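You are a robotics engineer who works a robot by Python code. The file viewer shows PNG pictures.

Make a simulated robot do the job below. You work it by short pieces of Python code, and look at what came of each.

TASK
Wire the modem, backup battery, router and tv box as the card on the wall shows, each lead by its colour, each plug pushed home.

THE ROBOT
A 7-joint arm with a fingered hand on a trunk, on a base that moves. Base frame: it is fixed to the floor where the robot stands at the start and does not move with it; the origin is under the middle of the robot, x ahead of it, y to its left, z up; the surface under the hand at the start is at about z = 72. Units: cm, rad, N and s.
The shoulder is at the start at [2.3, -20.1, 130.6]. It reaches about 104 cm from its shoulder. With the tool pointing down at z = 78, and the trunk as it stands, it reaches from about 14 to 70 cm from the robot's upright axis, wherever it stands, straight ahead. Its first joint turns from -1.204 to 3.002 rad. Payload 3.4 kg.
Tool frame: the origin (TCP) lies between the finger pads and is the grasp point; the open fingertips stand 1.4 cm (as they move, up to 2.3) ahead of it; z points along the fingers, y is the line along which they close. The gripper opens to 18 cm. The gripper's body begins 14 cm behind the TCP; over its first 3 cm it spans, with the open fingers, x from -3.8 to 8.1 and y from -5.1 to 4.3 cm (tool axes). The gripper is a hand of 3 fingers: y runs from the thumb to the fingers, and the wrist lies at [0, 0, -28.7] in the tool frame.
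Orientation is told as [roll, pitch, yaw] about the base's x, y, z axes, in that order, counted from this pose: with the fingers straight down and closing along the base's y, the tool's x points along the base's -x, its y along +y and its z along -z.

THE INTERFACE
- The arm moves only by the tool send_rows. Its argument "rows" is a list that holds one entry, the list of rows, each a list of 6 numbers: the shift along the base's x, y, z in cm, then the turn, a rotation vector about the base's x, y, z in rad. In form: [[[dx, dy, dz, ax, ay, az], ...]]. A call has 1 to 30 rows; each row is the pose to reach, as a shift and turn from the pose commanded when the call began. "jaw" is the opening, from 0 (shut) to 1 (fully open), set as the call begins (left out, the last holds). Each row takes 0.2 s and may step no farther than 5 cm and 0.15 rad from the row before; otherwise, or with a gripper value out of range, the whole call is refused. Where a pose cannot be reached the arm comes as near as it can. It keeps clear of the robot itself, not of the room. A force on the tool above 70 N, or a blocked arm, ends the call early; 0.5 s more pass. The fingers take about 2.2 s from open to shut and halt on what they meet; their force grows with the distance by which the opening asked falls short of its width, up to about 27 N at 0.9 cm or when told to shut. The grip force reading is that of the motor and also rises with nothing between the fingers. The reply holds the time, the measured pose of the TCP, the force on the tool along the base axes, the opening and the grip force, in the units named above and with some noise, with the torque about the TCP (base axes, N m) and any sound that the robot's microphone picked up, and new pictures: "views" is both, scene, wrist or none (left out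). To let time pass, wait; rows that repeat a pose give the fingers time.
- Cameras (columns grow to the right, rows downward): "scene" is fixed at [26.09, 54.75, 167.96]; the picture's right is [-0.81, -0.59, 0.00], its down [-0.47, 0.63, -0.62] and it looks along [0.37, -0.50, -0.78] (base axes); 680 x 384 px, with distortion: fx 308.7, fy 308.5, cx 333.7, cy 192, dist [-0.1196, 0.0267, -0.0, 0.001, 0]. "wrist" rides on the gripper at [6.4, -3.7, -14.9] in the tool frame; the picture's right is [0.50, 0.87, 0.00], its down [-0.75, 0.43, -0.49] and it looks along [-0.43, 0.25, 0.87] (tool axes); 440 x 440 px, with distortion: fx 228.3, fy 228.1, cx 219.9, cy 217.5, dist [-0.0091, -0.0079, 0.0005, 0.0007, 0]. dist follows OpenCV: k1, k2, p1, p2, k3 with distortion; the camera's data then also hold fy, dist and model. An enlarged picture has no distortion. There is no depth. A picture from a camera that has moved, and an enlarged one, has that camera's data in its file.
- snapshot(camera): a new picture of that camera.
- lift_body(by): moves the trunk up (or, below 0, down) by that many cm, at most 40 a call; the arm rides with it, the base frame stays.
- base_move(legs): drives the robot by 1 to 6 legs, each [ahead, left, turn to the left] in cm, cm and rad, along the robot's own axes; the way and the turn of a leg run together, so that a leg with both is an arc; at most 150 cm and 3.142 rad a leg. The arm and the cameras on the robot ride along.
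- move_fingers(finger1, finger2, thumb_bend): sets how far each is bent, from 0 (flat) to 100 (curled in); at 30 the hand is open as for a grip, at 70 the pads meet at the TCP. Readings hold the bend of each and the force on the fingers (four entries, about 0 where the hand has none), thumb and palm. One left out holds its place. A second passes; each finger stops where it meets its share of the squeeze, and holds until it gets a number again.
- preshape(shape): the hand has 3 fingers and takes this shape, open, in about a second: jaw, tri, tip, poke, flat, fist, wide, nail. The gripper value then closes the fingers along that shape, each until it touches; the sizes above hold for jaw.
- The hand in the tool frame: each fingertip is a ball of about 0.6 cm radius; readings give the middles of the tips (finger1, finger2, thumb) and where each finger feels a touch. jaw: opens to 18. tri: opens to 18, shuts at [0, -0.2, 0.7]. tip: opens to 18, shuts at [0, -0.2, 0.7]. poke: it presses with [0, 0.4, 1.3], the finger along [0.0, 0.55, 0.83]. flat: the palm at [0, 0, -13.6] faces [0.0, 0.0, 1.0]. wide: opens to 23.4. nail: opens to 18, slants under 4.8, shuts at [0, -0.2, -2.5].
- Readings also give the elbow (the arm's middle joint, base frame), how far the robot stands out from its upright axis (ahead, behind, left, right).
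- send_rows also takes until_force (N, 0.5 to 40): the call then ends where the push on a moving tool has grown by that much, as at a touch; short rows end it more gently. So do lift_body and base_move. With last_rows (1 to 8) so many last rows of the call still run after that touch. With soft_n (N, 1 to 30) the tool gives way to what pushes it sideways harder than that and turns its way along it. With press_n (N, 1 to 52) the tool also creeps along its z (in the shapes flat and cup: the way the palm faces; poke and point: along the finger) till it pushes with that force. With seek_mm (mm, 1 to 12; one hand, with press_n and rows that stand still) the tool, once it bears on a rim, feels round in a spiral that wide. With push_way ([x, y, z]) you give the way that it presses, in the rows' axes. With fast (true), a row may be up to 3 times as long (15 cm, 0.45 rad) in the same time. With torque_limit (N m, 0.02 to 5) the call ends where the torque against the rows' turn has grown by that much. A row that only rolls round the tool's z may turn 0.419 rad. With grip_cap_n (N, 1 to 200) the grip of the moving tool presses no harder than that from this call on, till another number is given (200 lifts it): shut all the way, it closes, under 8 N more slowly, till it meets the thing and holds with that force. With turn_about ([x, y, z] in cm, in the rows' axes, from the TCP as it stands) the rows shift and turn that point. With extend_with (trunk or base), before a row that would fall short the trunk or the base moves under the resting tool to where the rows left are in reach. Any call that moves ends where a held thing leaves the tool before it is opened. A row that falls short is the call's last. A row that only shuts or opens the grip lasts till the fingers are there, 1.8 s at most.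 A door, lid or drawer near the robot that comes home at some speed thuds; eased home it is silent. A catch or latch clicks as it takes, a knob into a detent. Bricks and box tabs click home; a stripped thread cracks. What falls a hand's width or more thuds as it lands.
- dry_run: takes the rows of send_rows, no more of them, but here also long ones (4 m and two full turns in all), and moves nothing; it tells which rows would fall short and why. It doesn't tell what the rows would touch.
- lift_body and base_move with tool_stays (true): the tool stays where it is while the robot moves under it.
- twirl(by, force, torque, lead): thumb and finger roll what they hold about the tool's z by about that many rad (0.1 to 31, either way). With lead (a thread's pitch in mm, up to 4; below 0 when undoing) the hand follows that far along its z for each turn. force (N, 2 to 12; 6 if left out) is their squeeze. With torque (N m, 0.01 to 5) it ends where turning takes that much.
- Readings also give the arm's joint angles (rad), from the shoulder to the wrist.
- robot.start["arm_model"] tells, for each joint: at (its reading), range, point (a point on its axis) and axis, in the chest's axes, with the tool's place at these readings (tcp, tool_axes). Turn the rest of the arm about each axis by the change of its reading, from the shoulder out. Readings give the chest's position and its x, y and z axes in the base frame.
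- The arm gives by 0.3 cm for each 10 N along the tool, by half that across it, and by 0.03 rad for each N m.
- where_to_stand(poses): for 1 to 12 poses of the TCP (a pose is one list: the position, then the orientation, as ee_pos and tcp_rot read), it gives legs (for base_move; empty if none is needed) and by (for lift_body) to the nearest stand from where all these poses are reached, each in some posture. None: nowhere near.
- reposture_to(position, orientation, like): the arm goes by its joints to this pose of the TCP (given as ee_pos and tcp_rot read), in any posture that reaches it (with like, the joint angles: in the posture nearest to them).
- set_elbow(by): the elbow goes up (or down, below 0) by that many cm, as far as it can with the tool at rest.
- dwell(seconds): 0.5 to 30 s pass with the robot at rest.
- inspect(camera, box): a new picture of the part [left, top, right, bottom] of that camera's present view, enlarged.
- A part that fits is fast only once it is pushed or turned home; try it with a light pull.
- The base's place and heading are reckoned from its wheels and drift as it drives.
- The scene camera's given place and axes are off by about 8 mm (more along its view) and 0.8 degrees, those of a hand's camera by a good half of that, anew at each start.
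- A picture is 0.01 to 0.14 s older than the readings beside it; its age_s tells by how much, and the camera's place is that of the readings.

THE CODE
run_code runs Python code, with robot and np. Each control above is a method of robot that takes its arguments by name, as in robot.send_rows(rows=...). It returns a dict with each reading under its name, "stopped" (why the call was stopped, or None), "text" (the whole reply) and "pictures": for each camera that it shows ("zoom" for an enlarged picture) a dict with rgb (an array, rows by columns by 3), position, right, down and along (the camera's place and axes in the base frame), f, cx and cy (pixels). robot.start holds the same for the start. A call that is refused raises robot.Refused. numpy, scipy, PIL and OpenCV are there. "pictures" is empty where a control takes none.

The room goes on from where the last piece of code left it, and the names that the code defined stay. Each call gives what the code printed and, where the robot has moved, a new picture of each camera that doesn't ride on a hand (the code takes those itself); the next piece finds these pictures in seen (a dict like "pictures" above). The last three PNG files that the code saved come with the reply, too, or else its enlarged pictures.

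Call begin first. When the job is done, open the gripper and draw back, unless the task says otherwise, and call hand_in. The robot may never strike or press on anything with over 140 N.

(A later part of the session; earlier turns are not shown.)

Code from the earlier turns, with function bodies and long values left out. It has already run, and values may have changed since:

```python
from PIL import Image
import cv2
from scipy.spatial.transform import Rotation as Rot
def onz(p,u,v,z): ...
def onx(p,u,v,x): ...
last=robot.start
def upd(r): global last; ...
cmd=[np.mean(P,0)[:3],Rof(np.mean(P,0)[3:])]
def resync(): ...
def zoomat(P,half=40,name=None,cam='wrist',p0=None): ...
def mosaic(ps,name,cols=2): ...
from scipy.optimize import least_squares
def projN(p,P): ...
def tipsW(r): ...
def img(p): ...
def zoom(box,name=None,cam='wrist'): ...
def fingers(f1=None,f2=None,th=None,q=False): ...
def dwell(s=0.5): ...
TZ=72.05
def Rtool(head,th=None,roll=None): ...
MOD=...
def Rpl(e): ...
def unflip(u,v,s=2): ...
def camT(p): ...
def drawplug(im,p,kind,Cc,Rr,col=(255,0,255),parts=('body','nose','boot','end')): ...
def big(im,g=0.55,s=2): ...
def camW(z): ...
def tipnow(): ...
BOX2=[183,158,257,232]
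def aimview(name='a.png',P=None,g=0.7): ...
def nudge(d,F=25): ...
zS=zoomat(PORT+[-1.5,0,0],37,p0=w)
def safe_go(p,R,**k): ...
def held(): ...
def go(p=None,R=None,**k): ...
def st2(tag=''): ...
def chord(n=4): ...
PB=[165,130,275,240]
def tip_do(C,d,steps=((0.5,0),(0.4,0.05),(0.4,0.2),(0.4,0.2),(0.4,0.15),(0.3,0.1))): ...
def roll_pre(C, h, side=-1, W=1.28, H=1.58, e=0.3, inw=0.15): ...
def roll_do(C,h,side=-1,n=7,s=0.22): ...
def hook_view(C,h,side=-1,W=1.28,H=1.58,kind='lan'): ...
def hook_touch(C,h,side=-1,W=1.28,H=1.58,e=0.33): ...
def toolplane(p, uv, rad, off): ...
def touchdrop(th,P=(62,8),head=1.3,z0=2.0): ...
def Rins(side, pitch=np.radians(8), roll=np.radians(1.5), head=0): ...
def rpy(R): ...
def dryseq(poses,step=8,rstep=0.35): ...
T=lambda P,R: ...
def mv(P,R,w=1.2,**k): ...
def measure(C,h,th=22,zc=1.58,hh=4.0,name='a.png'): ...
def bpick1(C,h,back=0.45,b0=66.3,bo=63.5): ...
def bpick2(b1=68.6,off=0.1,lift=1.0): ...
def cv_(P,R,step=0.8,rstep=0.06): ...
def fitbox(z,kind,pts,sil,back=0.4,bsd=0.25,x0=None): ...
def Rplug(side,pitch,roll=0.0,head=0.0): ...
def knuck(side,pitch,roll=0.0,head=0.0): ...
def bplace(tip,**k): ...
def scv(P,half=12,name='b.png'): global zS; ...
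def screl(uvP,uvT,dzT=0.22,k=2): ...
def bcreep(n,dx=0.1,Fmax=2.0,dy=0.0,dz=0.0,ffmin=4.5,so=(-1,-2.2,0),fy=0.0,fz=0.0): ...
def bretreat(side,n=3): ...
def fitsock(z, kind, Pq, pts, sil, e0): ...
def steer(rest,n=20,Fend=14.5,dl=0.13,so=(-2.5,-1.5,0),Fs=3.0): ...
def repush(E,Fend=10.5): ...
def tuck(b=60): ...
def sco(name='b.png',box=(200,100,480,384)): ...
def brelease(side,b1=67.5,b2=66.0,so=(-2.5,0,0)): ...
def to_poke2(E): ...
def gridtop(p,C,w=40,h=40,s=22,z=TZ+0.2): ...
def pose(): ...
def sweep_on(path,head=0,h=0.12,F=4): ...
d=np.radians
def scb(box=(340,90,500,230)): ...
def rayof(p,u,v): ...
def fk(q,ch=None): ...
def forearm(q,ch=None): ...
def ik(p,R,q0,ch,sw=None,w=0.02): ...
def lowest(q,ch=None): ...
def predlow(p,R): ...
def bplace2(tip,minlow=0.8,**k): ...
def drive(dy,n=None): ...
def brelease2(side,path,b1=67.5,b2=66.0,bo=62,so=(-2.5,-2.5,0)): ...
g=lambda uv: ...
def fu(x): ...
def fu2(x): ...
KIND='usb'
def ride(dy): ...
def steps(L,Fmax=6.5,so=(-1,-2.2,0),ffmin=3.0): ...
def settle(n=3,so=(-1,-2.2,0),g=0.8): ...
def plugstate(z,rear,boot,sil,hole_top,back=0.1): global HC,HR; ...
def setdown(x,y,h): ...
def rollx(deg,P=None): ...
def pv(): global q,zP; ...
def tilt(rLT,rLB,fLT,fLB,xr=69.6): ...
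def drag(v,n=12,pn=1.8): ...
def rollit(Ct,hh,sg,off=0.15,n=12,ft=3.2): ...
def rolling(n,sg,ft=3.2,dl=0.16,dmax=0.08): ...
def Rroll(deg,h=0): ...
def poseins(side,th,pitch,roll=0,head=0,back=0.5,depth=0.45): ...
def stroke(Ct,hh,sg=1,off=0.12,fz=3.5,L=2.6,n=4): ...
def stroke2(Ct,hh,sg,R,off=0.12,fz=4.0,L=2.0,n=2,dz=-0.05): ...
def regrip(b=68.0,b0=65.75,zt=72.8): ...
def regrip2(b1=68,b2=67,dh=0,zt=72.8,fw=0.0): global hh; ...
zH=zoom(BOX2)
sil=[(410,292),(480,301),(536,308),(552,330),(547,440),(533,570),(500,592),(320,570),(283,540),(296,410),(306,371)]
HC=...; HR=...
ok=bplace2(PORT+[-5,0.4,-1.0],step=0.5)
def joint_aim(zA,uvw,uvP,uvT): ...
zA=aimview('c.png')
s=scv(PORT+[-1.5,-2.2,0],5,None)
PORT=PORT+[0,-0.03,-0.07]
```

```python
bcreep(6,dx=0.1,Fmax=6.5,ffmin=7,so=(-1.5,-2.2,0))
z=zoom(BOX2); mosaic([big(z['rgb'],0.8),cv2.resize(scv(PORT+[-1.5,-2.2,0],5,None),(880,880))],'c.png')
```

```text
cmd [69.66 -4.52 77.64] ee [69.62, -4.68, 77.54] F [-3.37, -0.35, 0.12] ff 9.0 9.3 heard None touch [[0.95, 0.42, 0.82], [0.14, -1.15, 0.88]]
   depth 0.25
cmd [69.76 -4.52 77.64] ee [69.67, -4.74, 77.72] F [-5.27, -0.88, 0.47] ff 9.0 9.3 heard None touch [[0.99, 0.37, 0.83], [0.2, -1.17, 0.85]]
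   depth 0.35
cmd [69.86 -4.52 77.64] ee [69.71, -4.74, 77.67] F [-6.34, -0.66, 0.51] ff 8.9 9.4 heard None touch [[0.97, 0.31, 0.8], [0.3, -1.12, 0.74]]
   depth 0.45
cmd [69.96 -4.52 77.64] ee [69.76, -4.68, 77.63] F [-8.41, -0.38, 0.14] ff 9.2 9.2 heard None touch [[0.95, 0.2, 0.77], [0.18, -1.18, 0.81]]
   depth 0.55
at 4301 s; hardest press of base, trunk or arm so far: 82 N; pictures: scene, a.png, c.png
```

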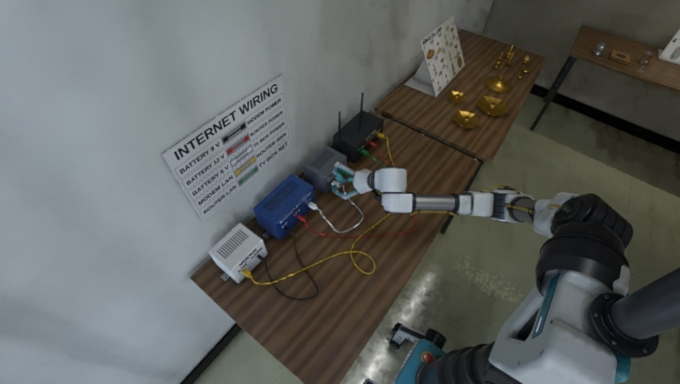

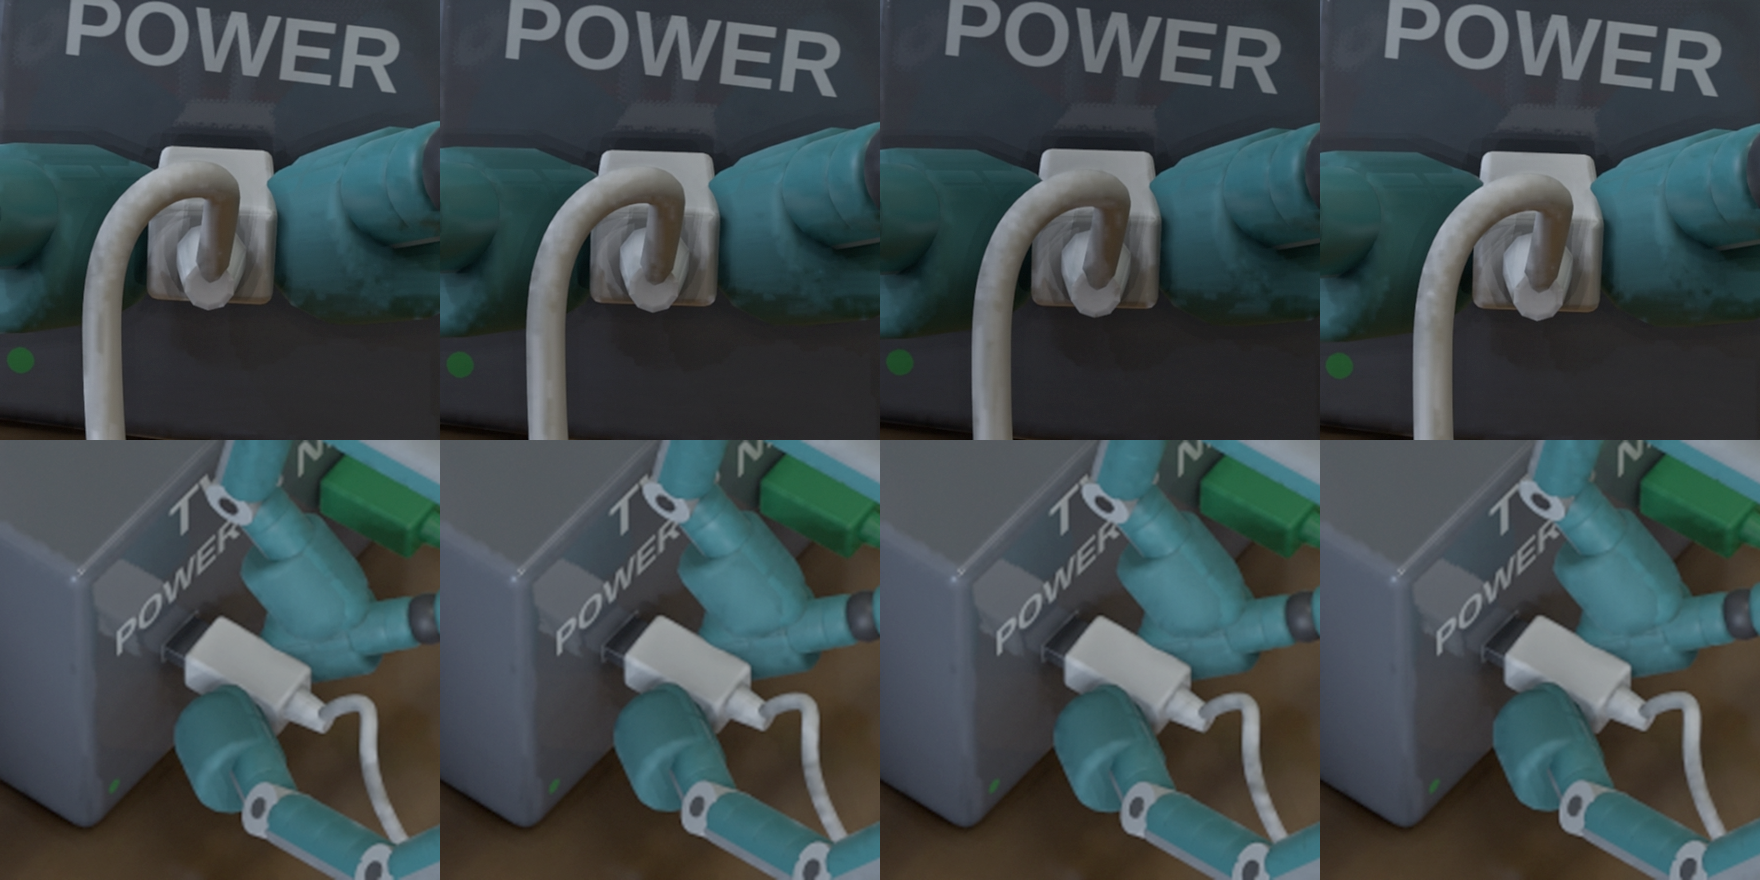

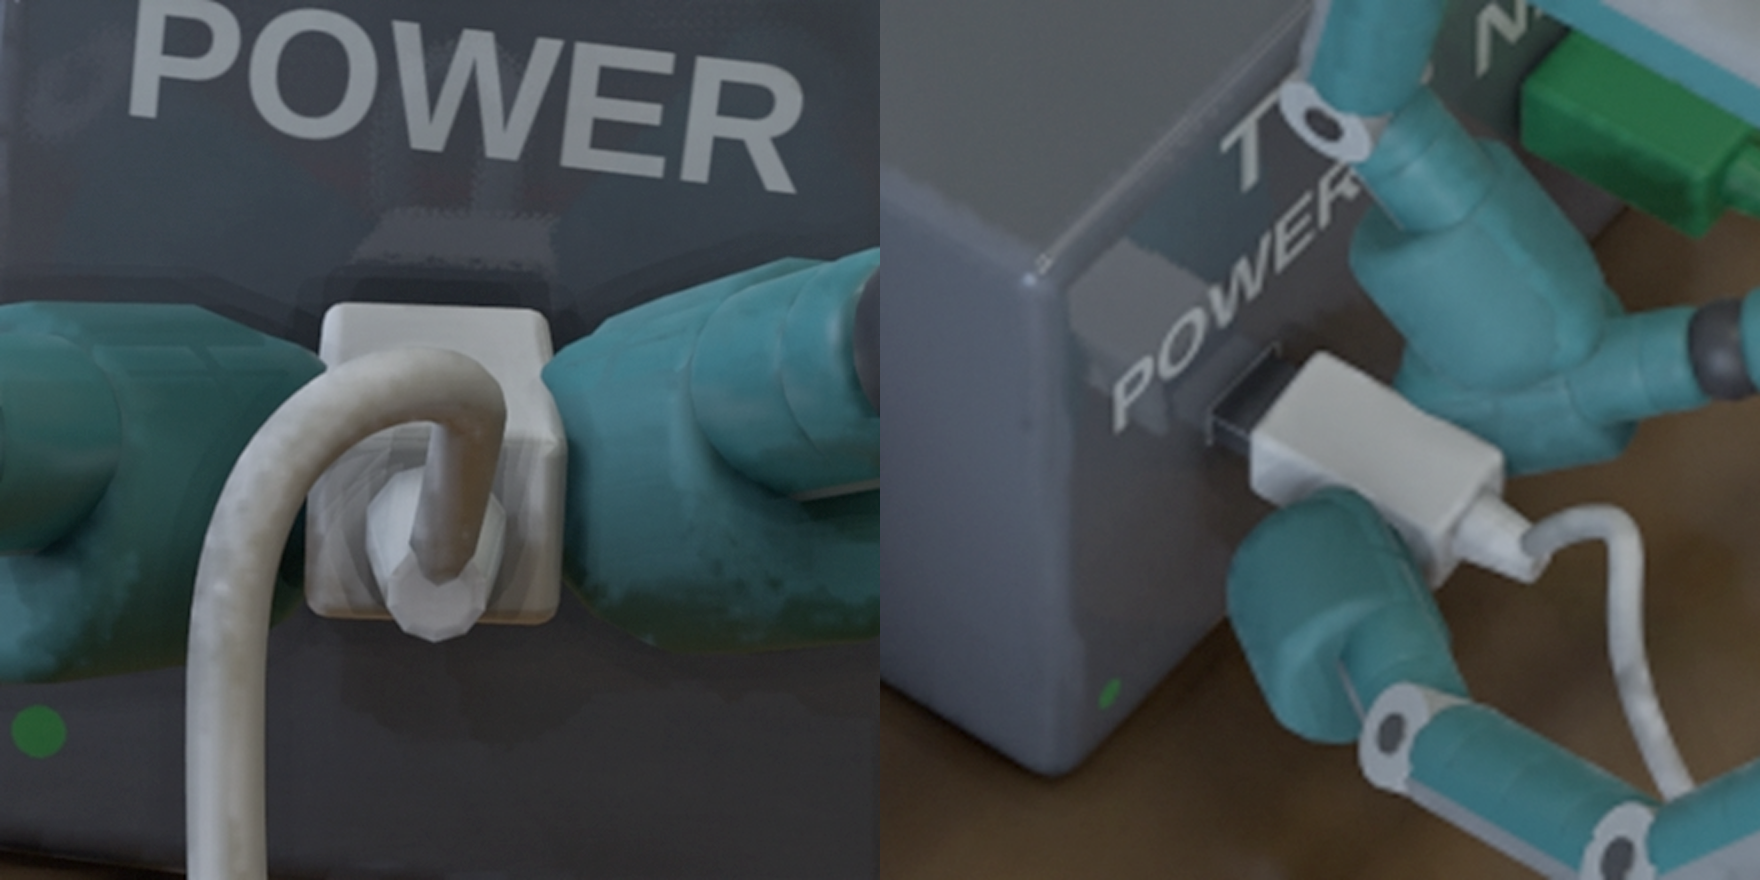

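```python
HC0,HR0=HC.copy(),HR.copy()
def pstate(z,rear,boot,sil,back=0.6):
    C_,R_=fitbox(z,KIND,[((-1.38,0,0),rear),((-2.36,0,0),boot)],[('body',p) for p in sil],back=back,bsd=0.15,x0=np.array([back,0,0,-np.pi/2,0,0]))
    Rw=cmd[1]@R_; a_=Rw[:,0]; tipw=cmd[0]+cmd[1]@(C_+R_[:,0]*2.33)
    print('yaw %.1f pitchdown %.1f roll %.1f'%(np.degrees(np.arctan2(a_[1],a_[0])),np.degrees(-np.arcsin(a_[2])),np.degrees(np.arcsin(Rw[2,1]))),'tip-port',tipw-PORT); return tipw
pstate(z,(435,528),(434,596),[(340,304),(440,306),(530,309),(551,330),(565,470),(563,600),(540,624),(330,617),(306,590),(323,325)])
nudge([-0.15,0,0]); nudge([-0.1,0,0])
z=zoom(BOX2); mosaic([big(z['rgb'],0.8),cv2.resize(scv(PORT+[-1.5,-2.2,0],5,None),(880,880))],'a.png')
```

```text
in hand: offset [ 0.54  0.   -0.1 ] roll,pitch,yaw [-1.546, -0.068, -0.007] res [-0.1, -0.5, -0.5, 1.6, -0.3, -0.1, -0.5, 0.1, -0.1, 1.2, -0.3, -1.2, 0.4, 0.5, 0.5, -0.0, 0.9] sd [0.098, 0.008, 0.028, 0.011, 0.007, 0.006]
yaw 3.1 pitchdown -3.5 roll -4.9 tip-port [0.27 0.04 0.06]
cmd [69.81 -4.52 77.64] ee [69.73, -4.7, 77.64] F [-5.52, 0.03, 0.49] ff 9.1 9.2 heard None touch [[0.96, 0.3, 0.8], [0.25, -1.1, 0.76]]
cmd [69.71 -4.52 77.64] ee [69.7, -4.69, 77.62] F [-4.06, -0.68, 0.73] ff 8.8 9.5 heard None touch [[1.04, 0.29, 0.77], [0.15, -1.03, 0.83]]
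at 4303 s; hardest press of base, trunk or arm so far: 82 N; pictures: scene, a.png
```

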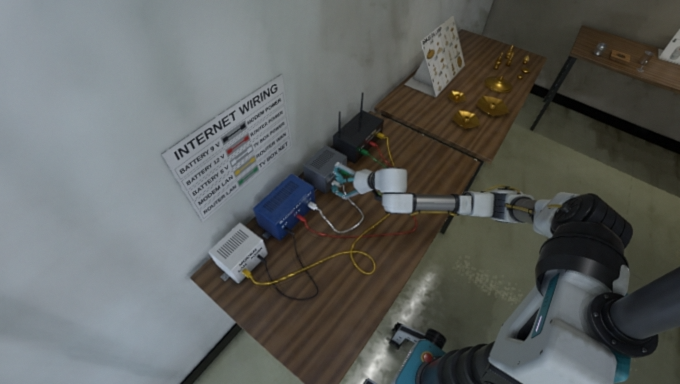

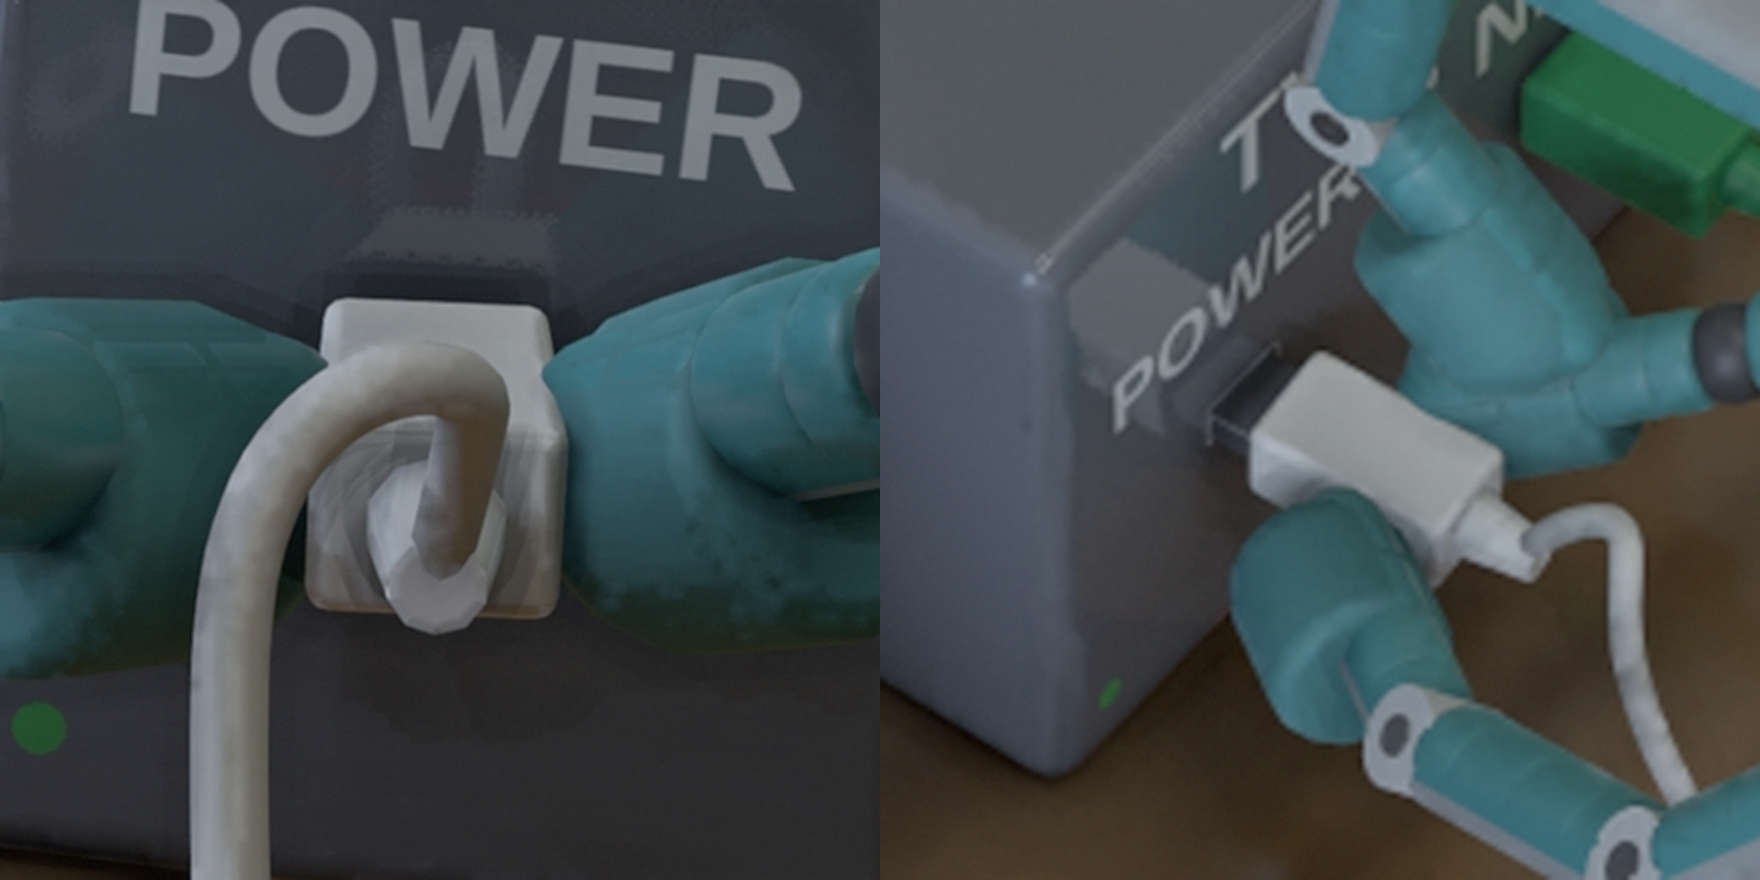

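```python
def about(rv_deg,P=None,n=3):
    P=PORT+[0.15,0,0] if P is None else P
    for i in range(n):
        Q=Rot.from_rotvec(np.radians(rv_deg)/n).as_matrix(); go(P+Q@(cmd[0]-P),Q@cmd[1],nmin=3,quiet=True,until_force=8); dwell()
        print('cmd',cmd[0],last['ee_pos'],last['mean force'],last['finger forces'][0],last['finger forces'][4],last.get('heard'))
about([5.5,3.5,-3.0])
z=zoom(BOX2); mosaic([big(z['rgb'],0.8),cv2.resize(scv(PORT+[-1.5,-2.2,0],5,None),(880,880))],'a.png')
```

```text
cmd [69.74 -4.51 77.71] [69.87, -4.61, 77.72] [-2.88, -0.35, 0.48] 2.4 3.0 None
cmd [69.77 -4.49 77.78] [69.9, -4.63, 77.7] [0.86, -1.52, 0.19] 6.1 7.5 None
cmd [69.79 -4.47 77.85] [69.68, -4.62, 77.95] [0.87, -1.27, 0.18] 6.0 7.4 None
at 4308 s; hardest press of base, trunk or arm so far: 82 N; pictures: scene, a.png
```

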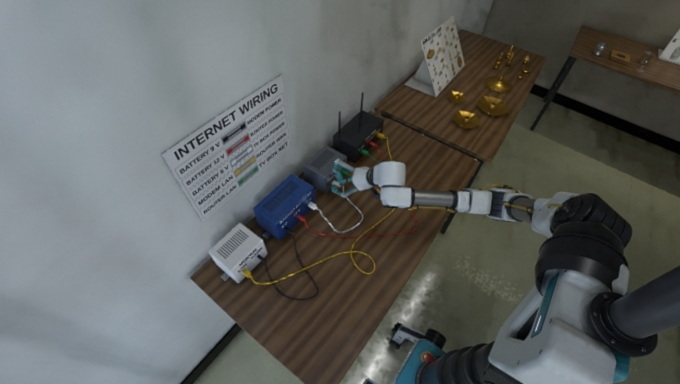

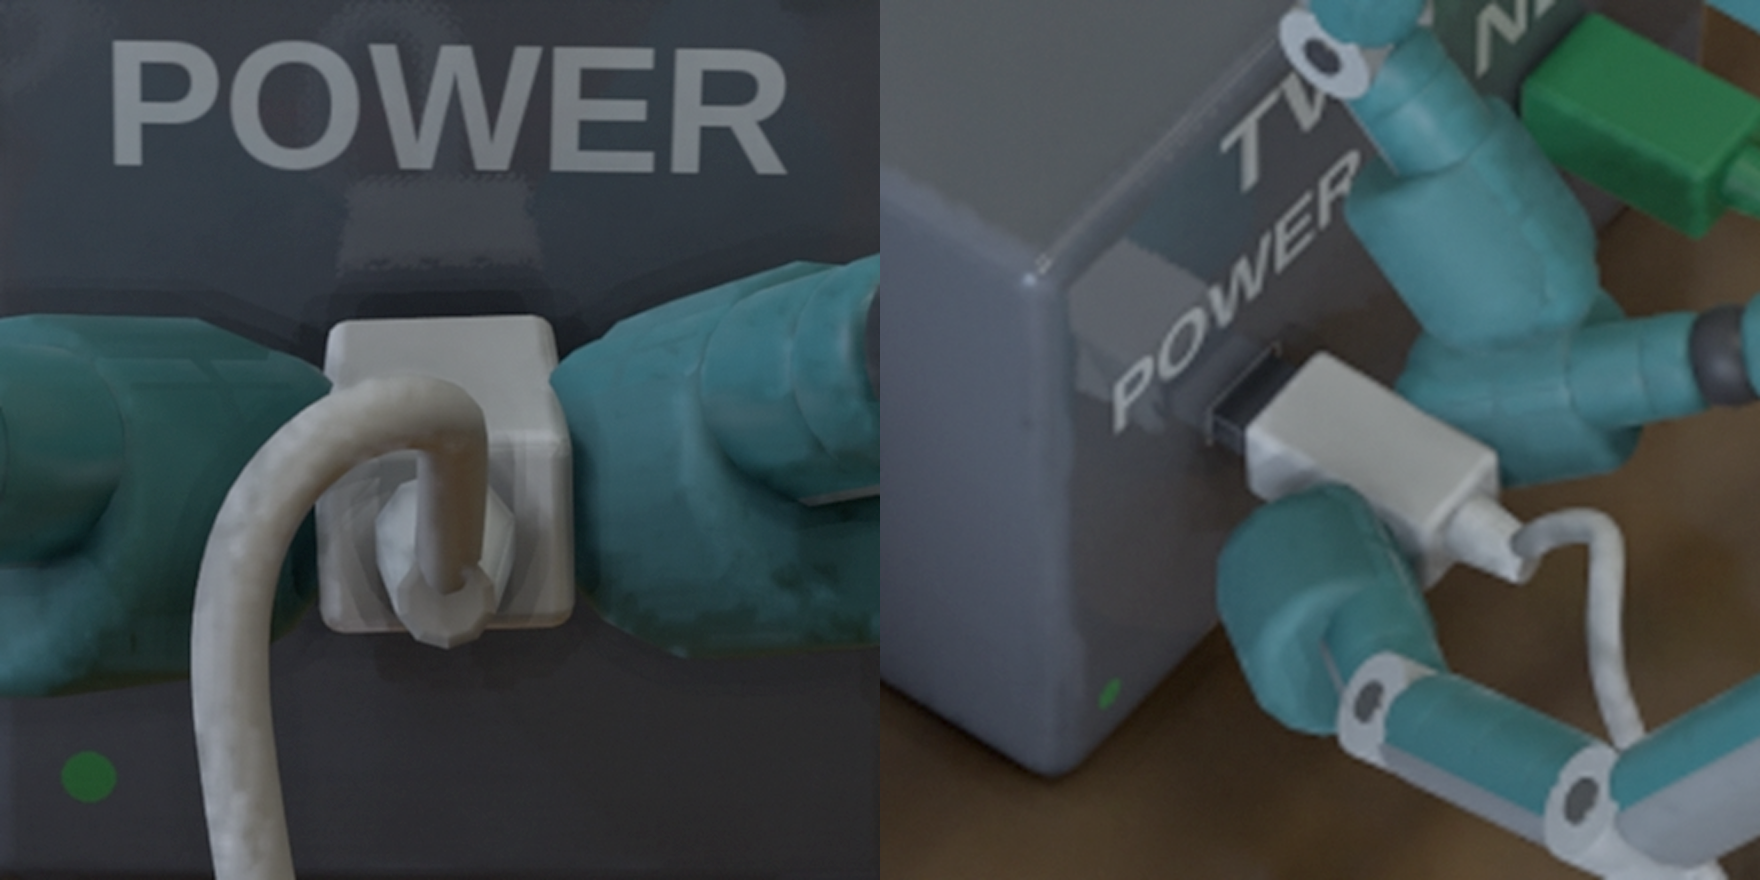

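```python
steps([[0.08,-0.05,0],[0.1,-0.03,0],[0.1,0,0],[0.1,0,0],[0.1,0,0],[0.1,0,0]],Fmax=6.0,so=(-1.5,-2.2,0),ffmin=4.0)
z=zoom(BOX2); mosaic([big(z['rgb'],0.8),cv2.resize(scv(PORT+[-1.5,-2.2,0],5,None),(880,880))],'c.png')
```

```text
cmd [69.87 -4.52 77.85] ee [69.69, -4.65, 77.9] F [-0.61, -1.13, 0.0] ff 6.3 7.2 heard None touch [[1.06, 0.15, 0.83], [0.22, -1.16, 0.79]]
cmd [69.97 -4.55 77.85] ee [69.84, -4.67, 77.83] F [-3.0, -1.03, 0.33] ff 6.7 7.3 heard None touch [[1.04, 0.19, 0.8], [0.23, -1.23, 0.84]]
cmd [70.07 -4.55 77.85] ee [70.09, -4.55, 77.84] F [-1.81, -0.14, -0.52] ff 6.2 5.8 heard None touch [[0.42, 0.4, 0.67], [0.1, -1.27, 0.8]]
cmd [70.17 -4.55 77.85] ee [70.05, -4.56, 77.88] F [0.11, 0.19, 0.02] ff 0.0 0.1 heard None touch None
[0.0, 0.0, 0.0, 0.0, 0.1, 0.1] [ 0.68 -0.09 -0.01]
at 4315 s; hardest press of base, trunk or arm so far: 82 N; pictures: scene, a.png, c.png
```

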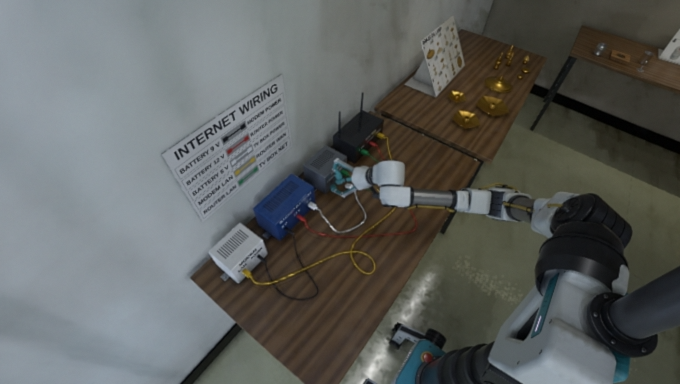

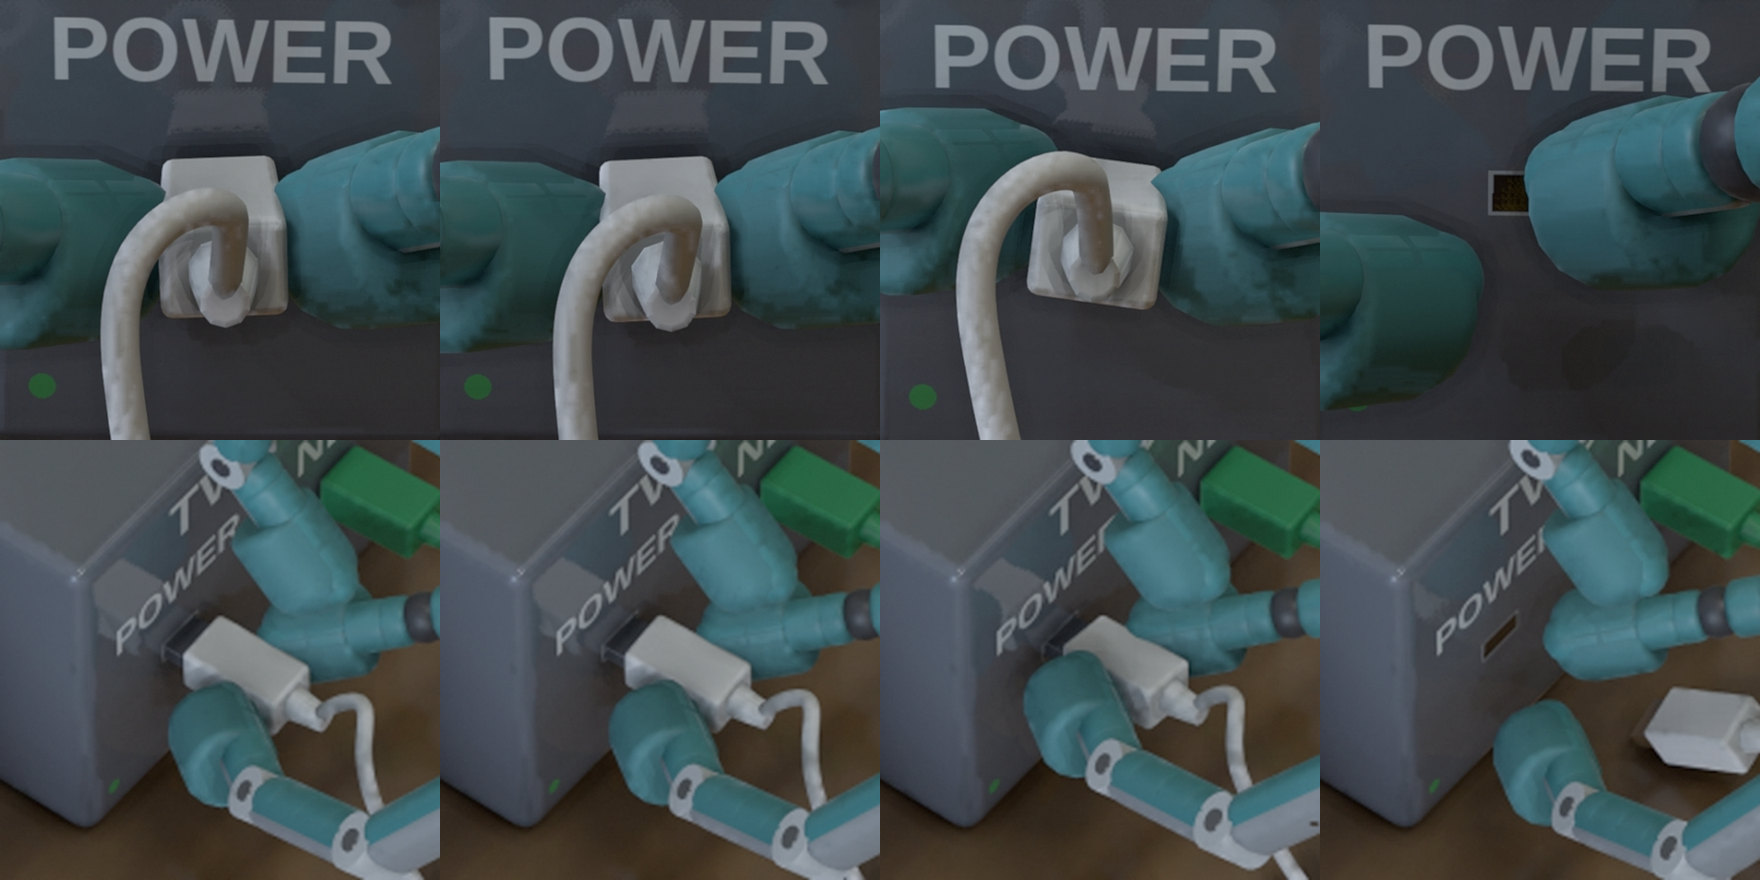

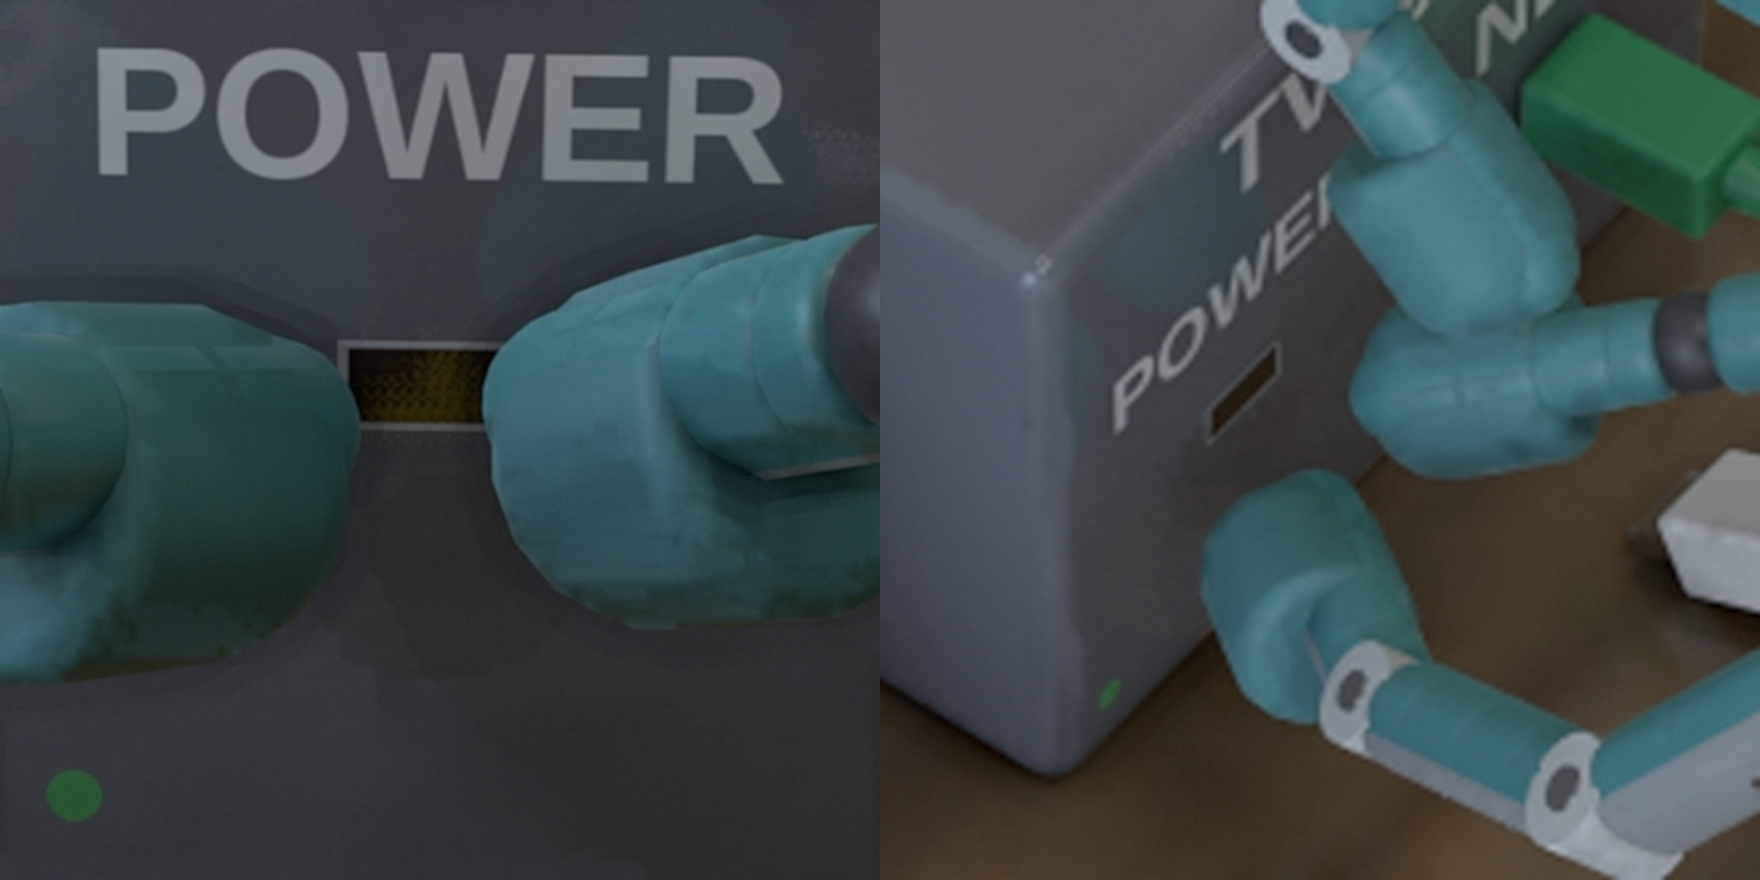

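```python
resync(); go(cmd[0]+[-1.0,0,2.0],step=0.4,quiet=True,until_force=3); dwell(); fingers(60,None,60.1,q=True)
go(cmd[0]+[-5,0,3.0],step=0.6,quiet=True,until_force=3); dwell(); resync()
mv(np.array([60,-4,81.0]),Rtool(0,d(30)),step=0.8,until_force=4); dwell(); resync()
z=zoomat([66,-5,72.8],60); mosaic([big(z['rgb'],0.8),cv2.resize(scv([65,-6.5,73],12,None),(880,880))],'a.png')
```

```text
at 4324 s; hardest press of base, trunk or arm so far: 82 N; pictures: scene, a.png
```

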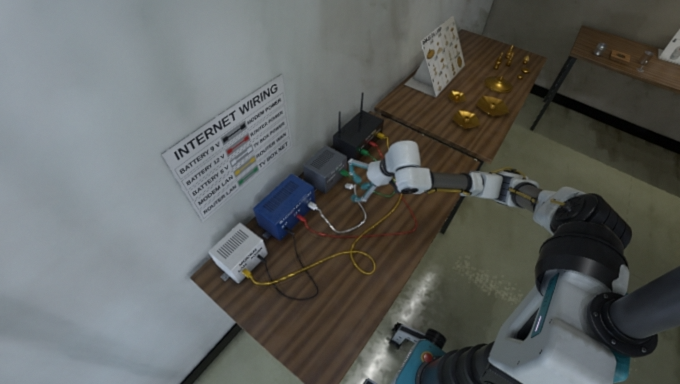

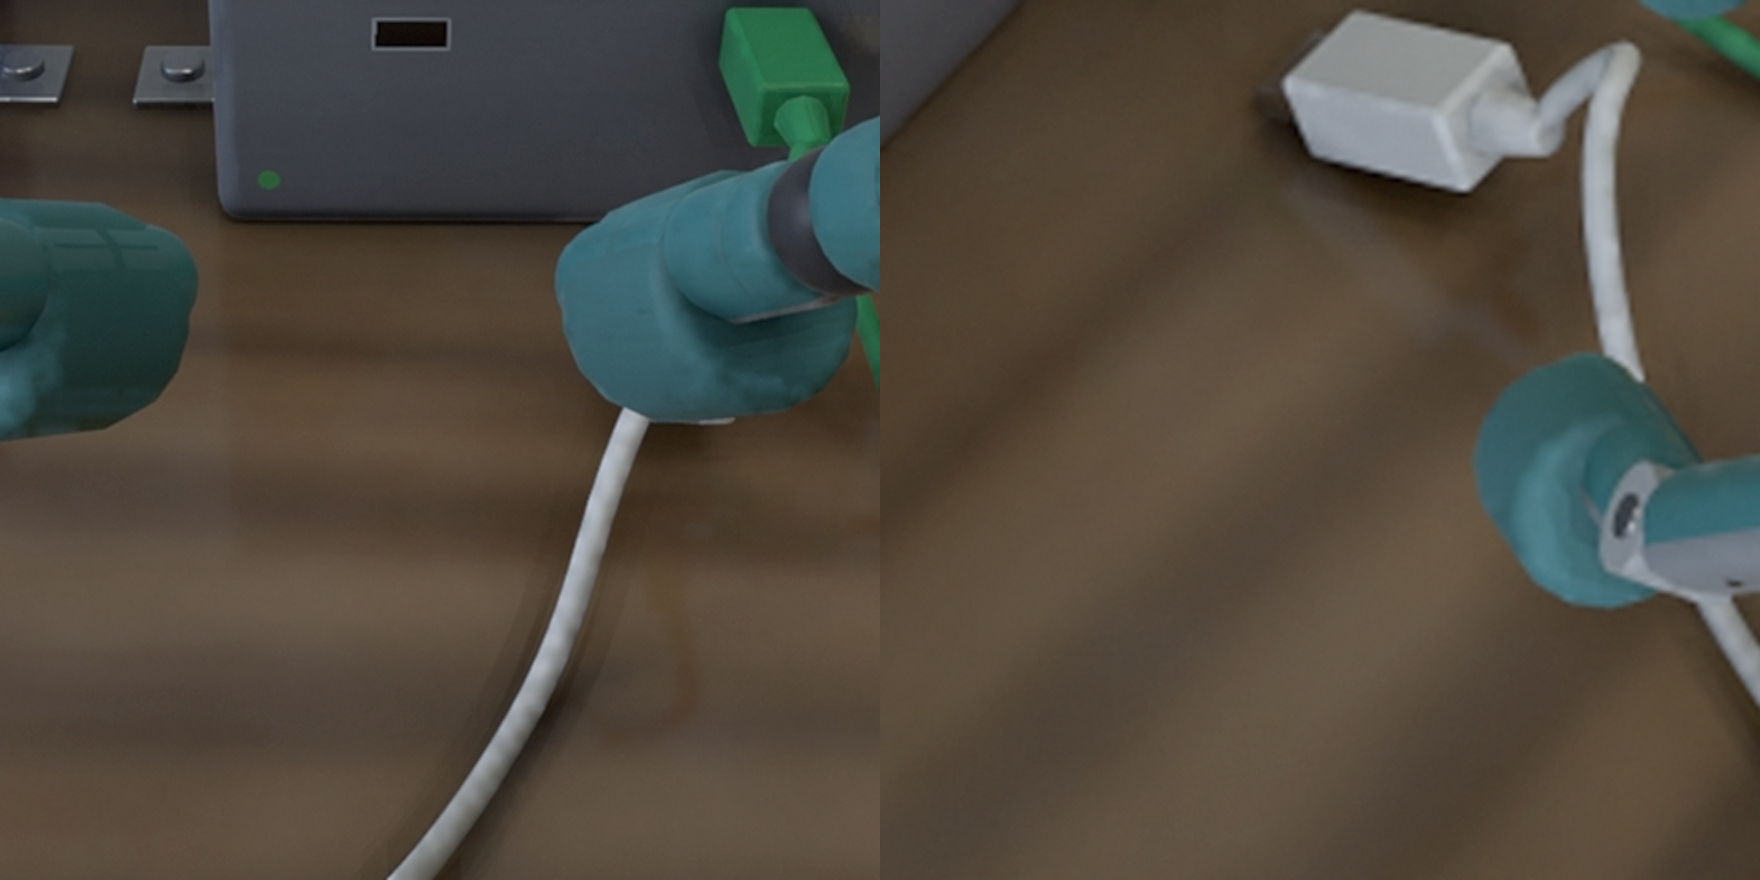

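```python
mv(np.array([61,-8.7,83.0]),Rtool(0,d(30)),step=0.8,until_force=4); dwell(); resync(); dwell(3)
z=zoomat([66,-9,73],55); zt=zoom([320,165,390,225],cam='scene')
mosaic([big(z['rgb'],0.8),gridtop(zt,[63,-9],22,22,40)],'a.png')
```

```text
at 4330 s; hardest press of base, trunk or arm so far: 82 N; pictures: scene, a.png
```

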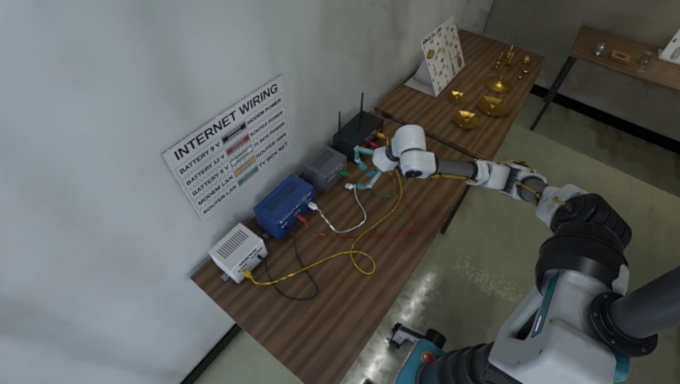

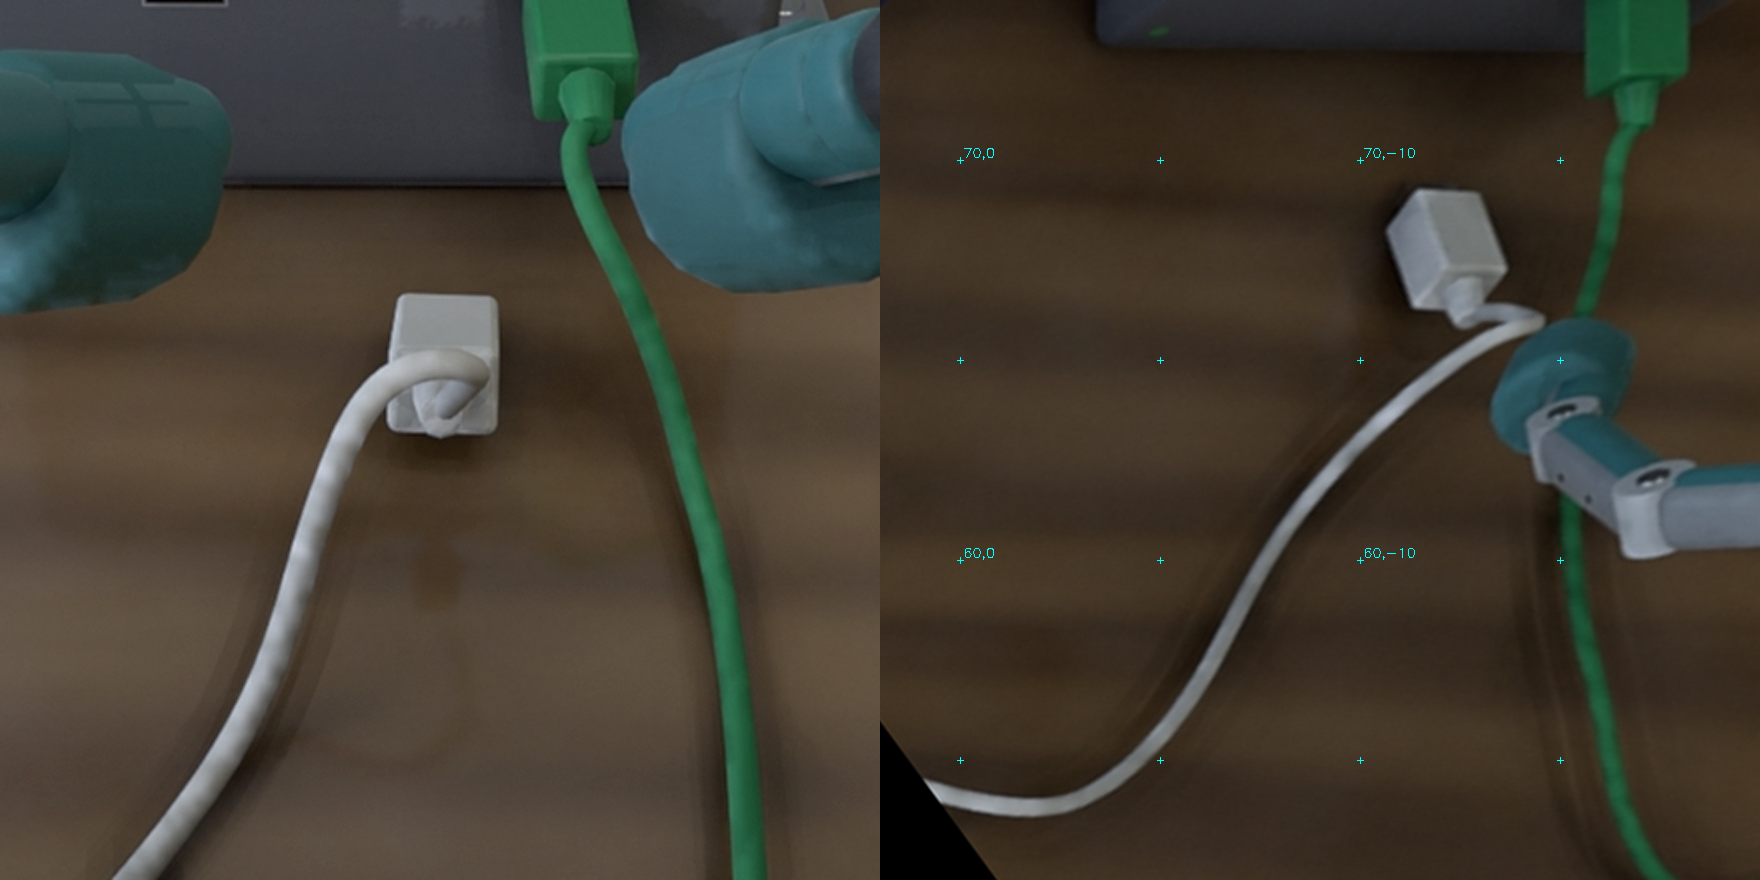

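```python
def fitworld(z,pts,x0):
    q=camW(z); M=MOD[KIND]; allp=np.vstack([M['body'],M['nose']])
    def f(x):
        Rr=Rpl(x[3:]); res=[]
        for m,(u,v) in pts: res+=list((projN(q,x[:3]+Rr@np.array(m,float))[0]-unflip(u,v))/1.0)
        return np.r_[res,((x[:3]+allp@Rr.T)[:,2].min()-TZ)/0.1]
    s=least_squares(f,x0); print(s.x[:3],np.degrees(s.x[3:]).round(1),s.fun.round(1)); return s.x[:3],Rpl(s.x[3:])
w,hg,L=0.77,0.62,1.36
Cp,Rp=fitworld(z,[((-L,w,hg),(389,349)),((-L,-w,hg),(499,350)),((-L,-w,-hg),(497,434)),((-L,w,-hg),(388,432)),((L,w,hg),(399,294)),((L,-w,hg),(497,296))],np.array([66.8,-9,73.4,0,0.45,0]))
print('top centre',Cp+Rp[:,2]*0.64)
```

```text
[67.05 -9.15 73.26] [-0.6 26.8 -2.3] [-0.6  0.4  0.9 -0.1  0.4 -0.2 -0.8 -0.2 -0.2 -0.1  0.3  0.   0.4]
top centre [67.34 -9.16 73.83]
at 4330 s; hardest press of base, trunk or arm so far: 82 N; pictures: none, as the robot has not moved
```

```python
upd(robot.preshape(shape='poke')); dwell(1.5); resync(); tip=np.array(last['fingertips'][2])
R=Rtool(0,d(45)); print(predlow(np.array([67.2,-9.15,74.2])-R@tip,R))
safe_go(np.array([66.5,-9.15,79.0])-R@tip,R,step=0.8,quiet=True,until_force=3); dwell(); resync()
go(np.array([67.4,-9.1,76.5])-R@tip,R,step=0.4,quiet=True,until_force=3); go(np.array([67.4,-9.1,75.2])-R@tip,R,step=0.25,quiet=True,until_force=3); dwell()
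i0=big(zoom(PB)['rgb'],0.8,1); print(last['mean force'],last['finger forces'],tipsW(last)[2])
for i in range(22):
    go(cmd[0]+[-0.015,0,-0.07],quiet=True); dwell()
    if last['finger forces'][4]>2.0 or last['mean force'][2]>2.5: break
t=last.get('touch'); print(last['mean force'],last['finger forces'],t,tipsW(last)[2])
if t and t[-1] is not None: print(cmd[0]+cmd[1]@np.array(t[-1]))
mosaic([i0,big(zoom(PB)['rgb'],0.8,1),cv2.resize(scv([66.5,-11,73.5],9,None),(440,440))],'a.png',3)
```

```text
(np.float64(15.5), np.float64(1.86), np.float64(0.0))
[0.05, 0.6, -0.29] [0.0, 0.0, 0.0, 0.0, 0.1, 0.1] [67.31 -9.11 75.28]
[-0.89, 0.26, 2.42] [0.0, 0.0, 0.0, 0.1, 2.7, 0.0] [None, None, [0.41, -0.07, 1.53]] [66.84 -9.05 74.18]
[67.37 -8.97 73.13]
at 4360 s; hardest press of base, trunk or arm so far: 82 N; pictures: scene, a.png
```

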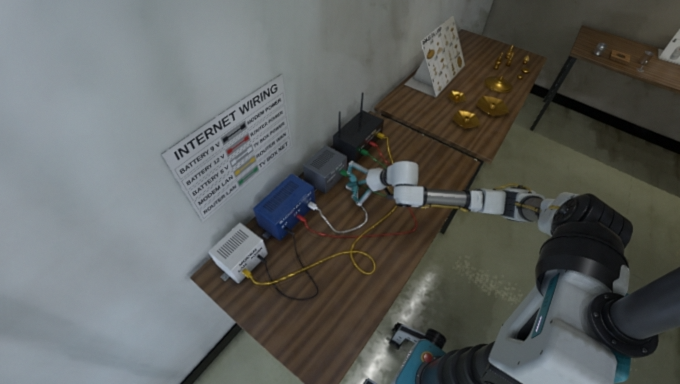

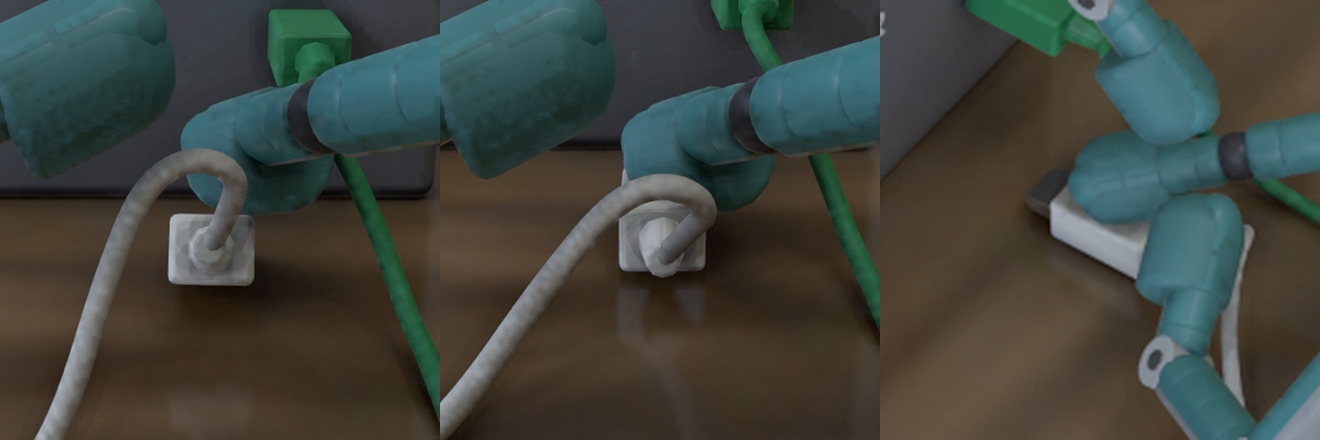

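```python
import inspect as _i
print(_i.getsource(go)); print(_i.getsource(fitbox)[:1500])
Ct=np.array([67.0,-9.1,73.3])
z=zoomat(Ct,70); mosaic([big(z['rgb'],0.8),cv2.resize(scv(np.array([65,-9,73]),22,None),(880,880))],'a.png')
print(cmd[0],last['ee_pos'],tipsW(last))
```

```text
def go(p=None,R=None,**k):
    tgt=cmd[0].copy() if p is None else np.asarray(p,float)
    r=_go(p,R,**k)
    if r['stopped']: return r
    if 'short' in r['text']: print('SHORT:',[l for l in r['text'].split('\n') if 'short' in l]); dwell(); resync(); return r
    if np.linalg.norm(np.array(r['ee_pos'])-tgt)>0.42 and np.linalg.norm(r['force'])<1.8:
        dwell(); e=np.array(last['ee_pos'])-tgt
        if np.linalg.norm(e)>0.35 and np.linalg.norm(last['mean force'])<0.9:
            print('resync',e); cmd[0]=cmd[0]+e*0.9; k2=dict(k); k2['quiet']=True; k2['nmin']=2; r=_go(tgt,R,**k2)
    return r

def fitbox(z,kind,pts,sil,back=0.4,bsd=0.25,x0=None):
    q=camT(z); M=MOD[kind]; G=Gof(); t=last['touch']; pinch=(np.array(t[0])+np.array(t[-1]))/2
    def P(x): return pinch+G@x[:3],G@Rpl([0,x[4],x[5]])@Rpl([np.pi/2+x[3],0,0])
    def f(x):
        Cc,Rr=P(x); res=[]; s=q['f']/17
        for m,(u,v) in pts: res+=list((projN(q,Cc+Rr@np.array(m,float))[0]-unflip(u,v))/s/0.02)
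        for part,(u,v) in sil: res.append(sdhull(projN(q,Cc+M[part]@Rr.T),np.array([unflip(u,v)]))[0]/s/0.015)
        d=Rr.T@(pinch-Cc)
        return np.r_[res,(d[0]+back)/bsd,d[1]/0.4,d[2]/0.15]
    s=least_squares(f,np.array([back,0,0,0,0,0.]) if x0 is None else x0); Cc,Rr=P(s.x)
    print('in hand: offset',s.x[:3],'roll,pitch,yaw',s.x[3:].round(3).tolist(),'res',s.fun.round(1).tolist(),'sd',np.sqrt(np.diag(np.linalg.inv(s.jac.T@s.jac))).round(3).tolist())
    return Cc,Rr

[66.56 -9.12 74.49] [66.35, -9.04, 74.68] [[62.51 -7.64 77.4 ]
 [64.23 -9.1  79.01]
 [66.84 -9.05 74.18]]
at 4362 s; hardest press of base, trunk or arm so far: 82 N; pictures: a.png
```

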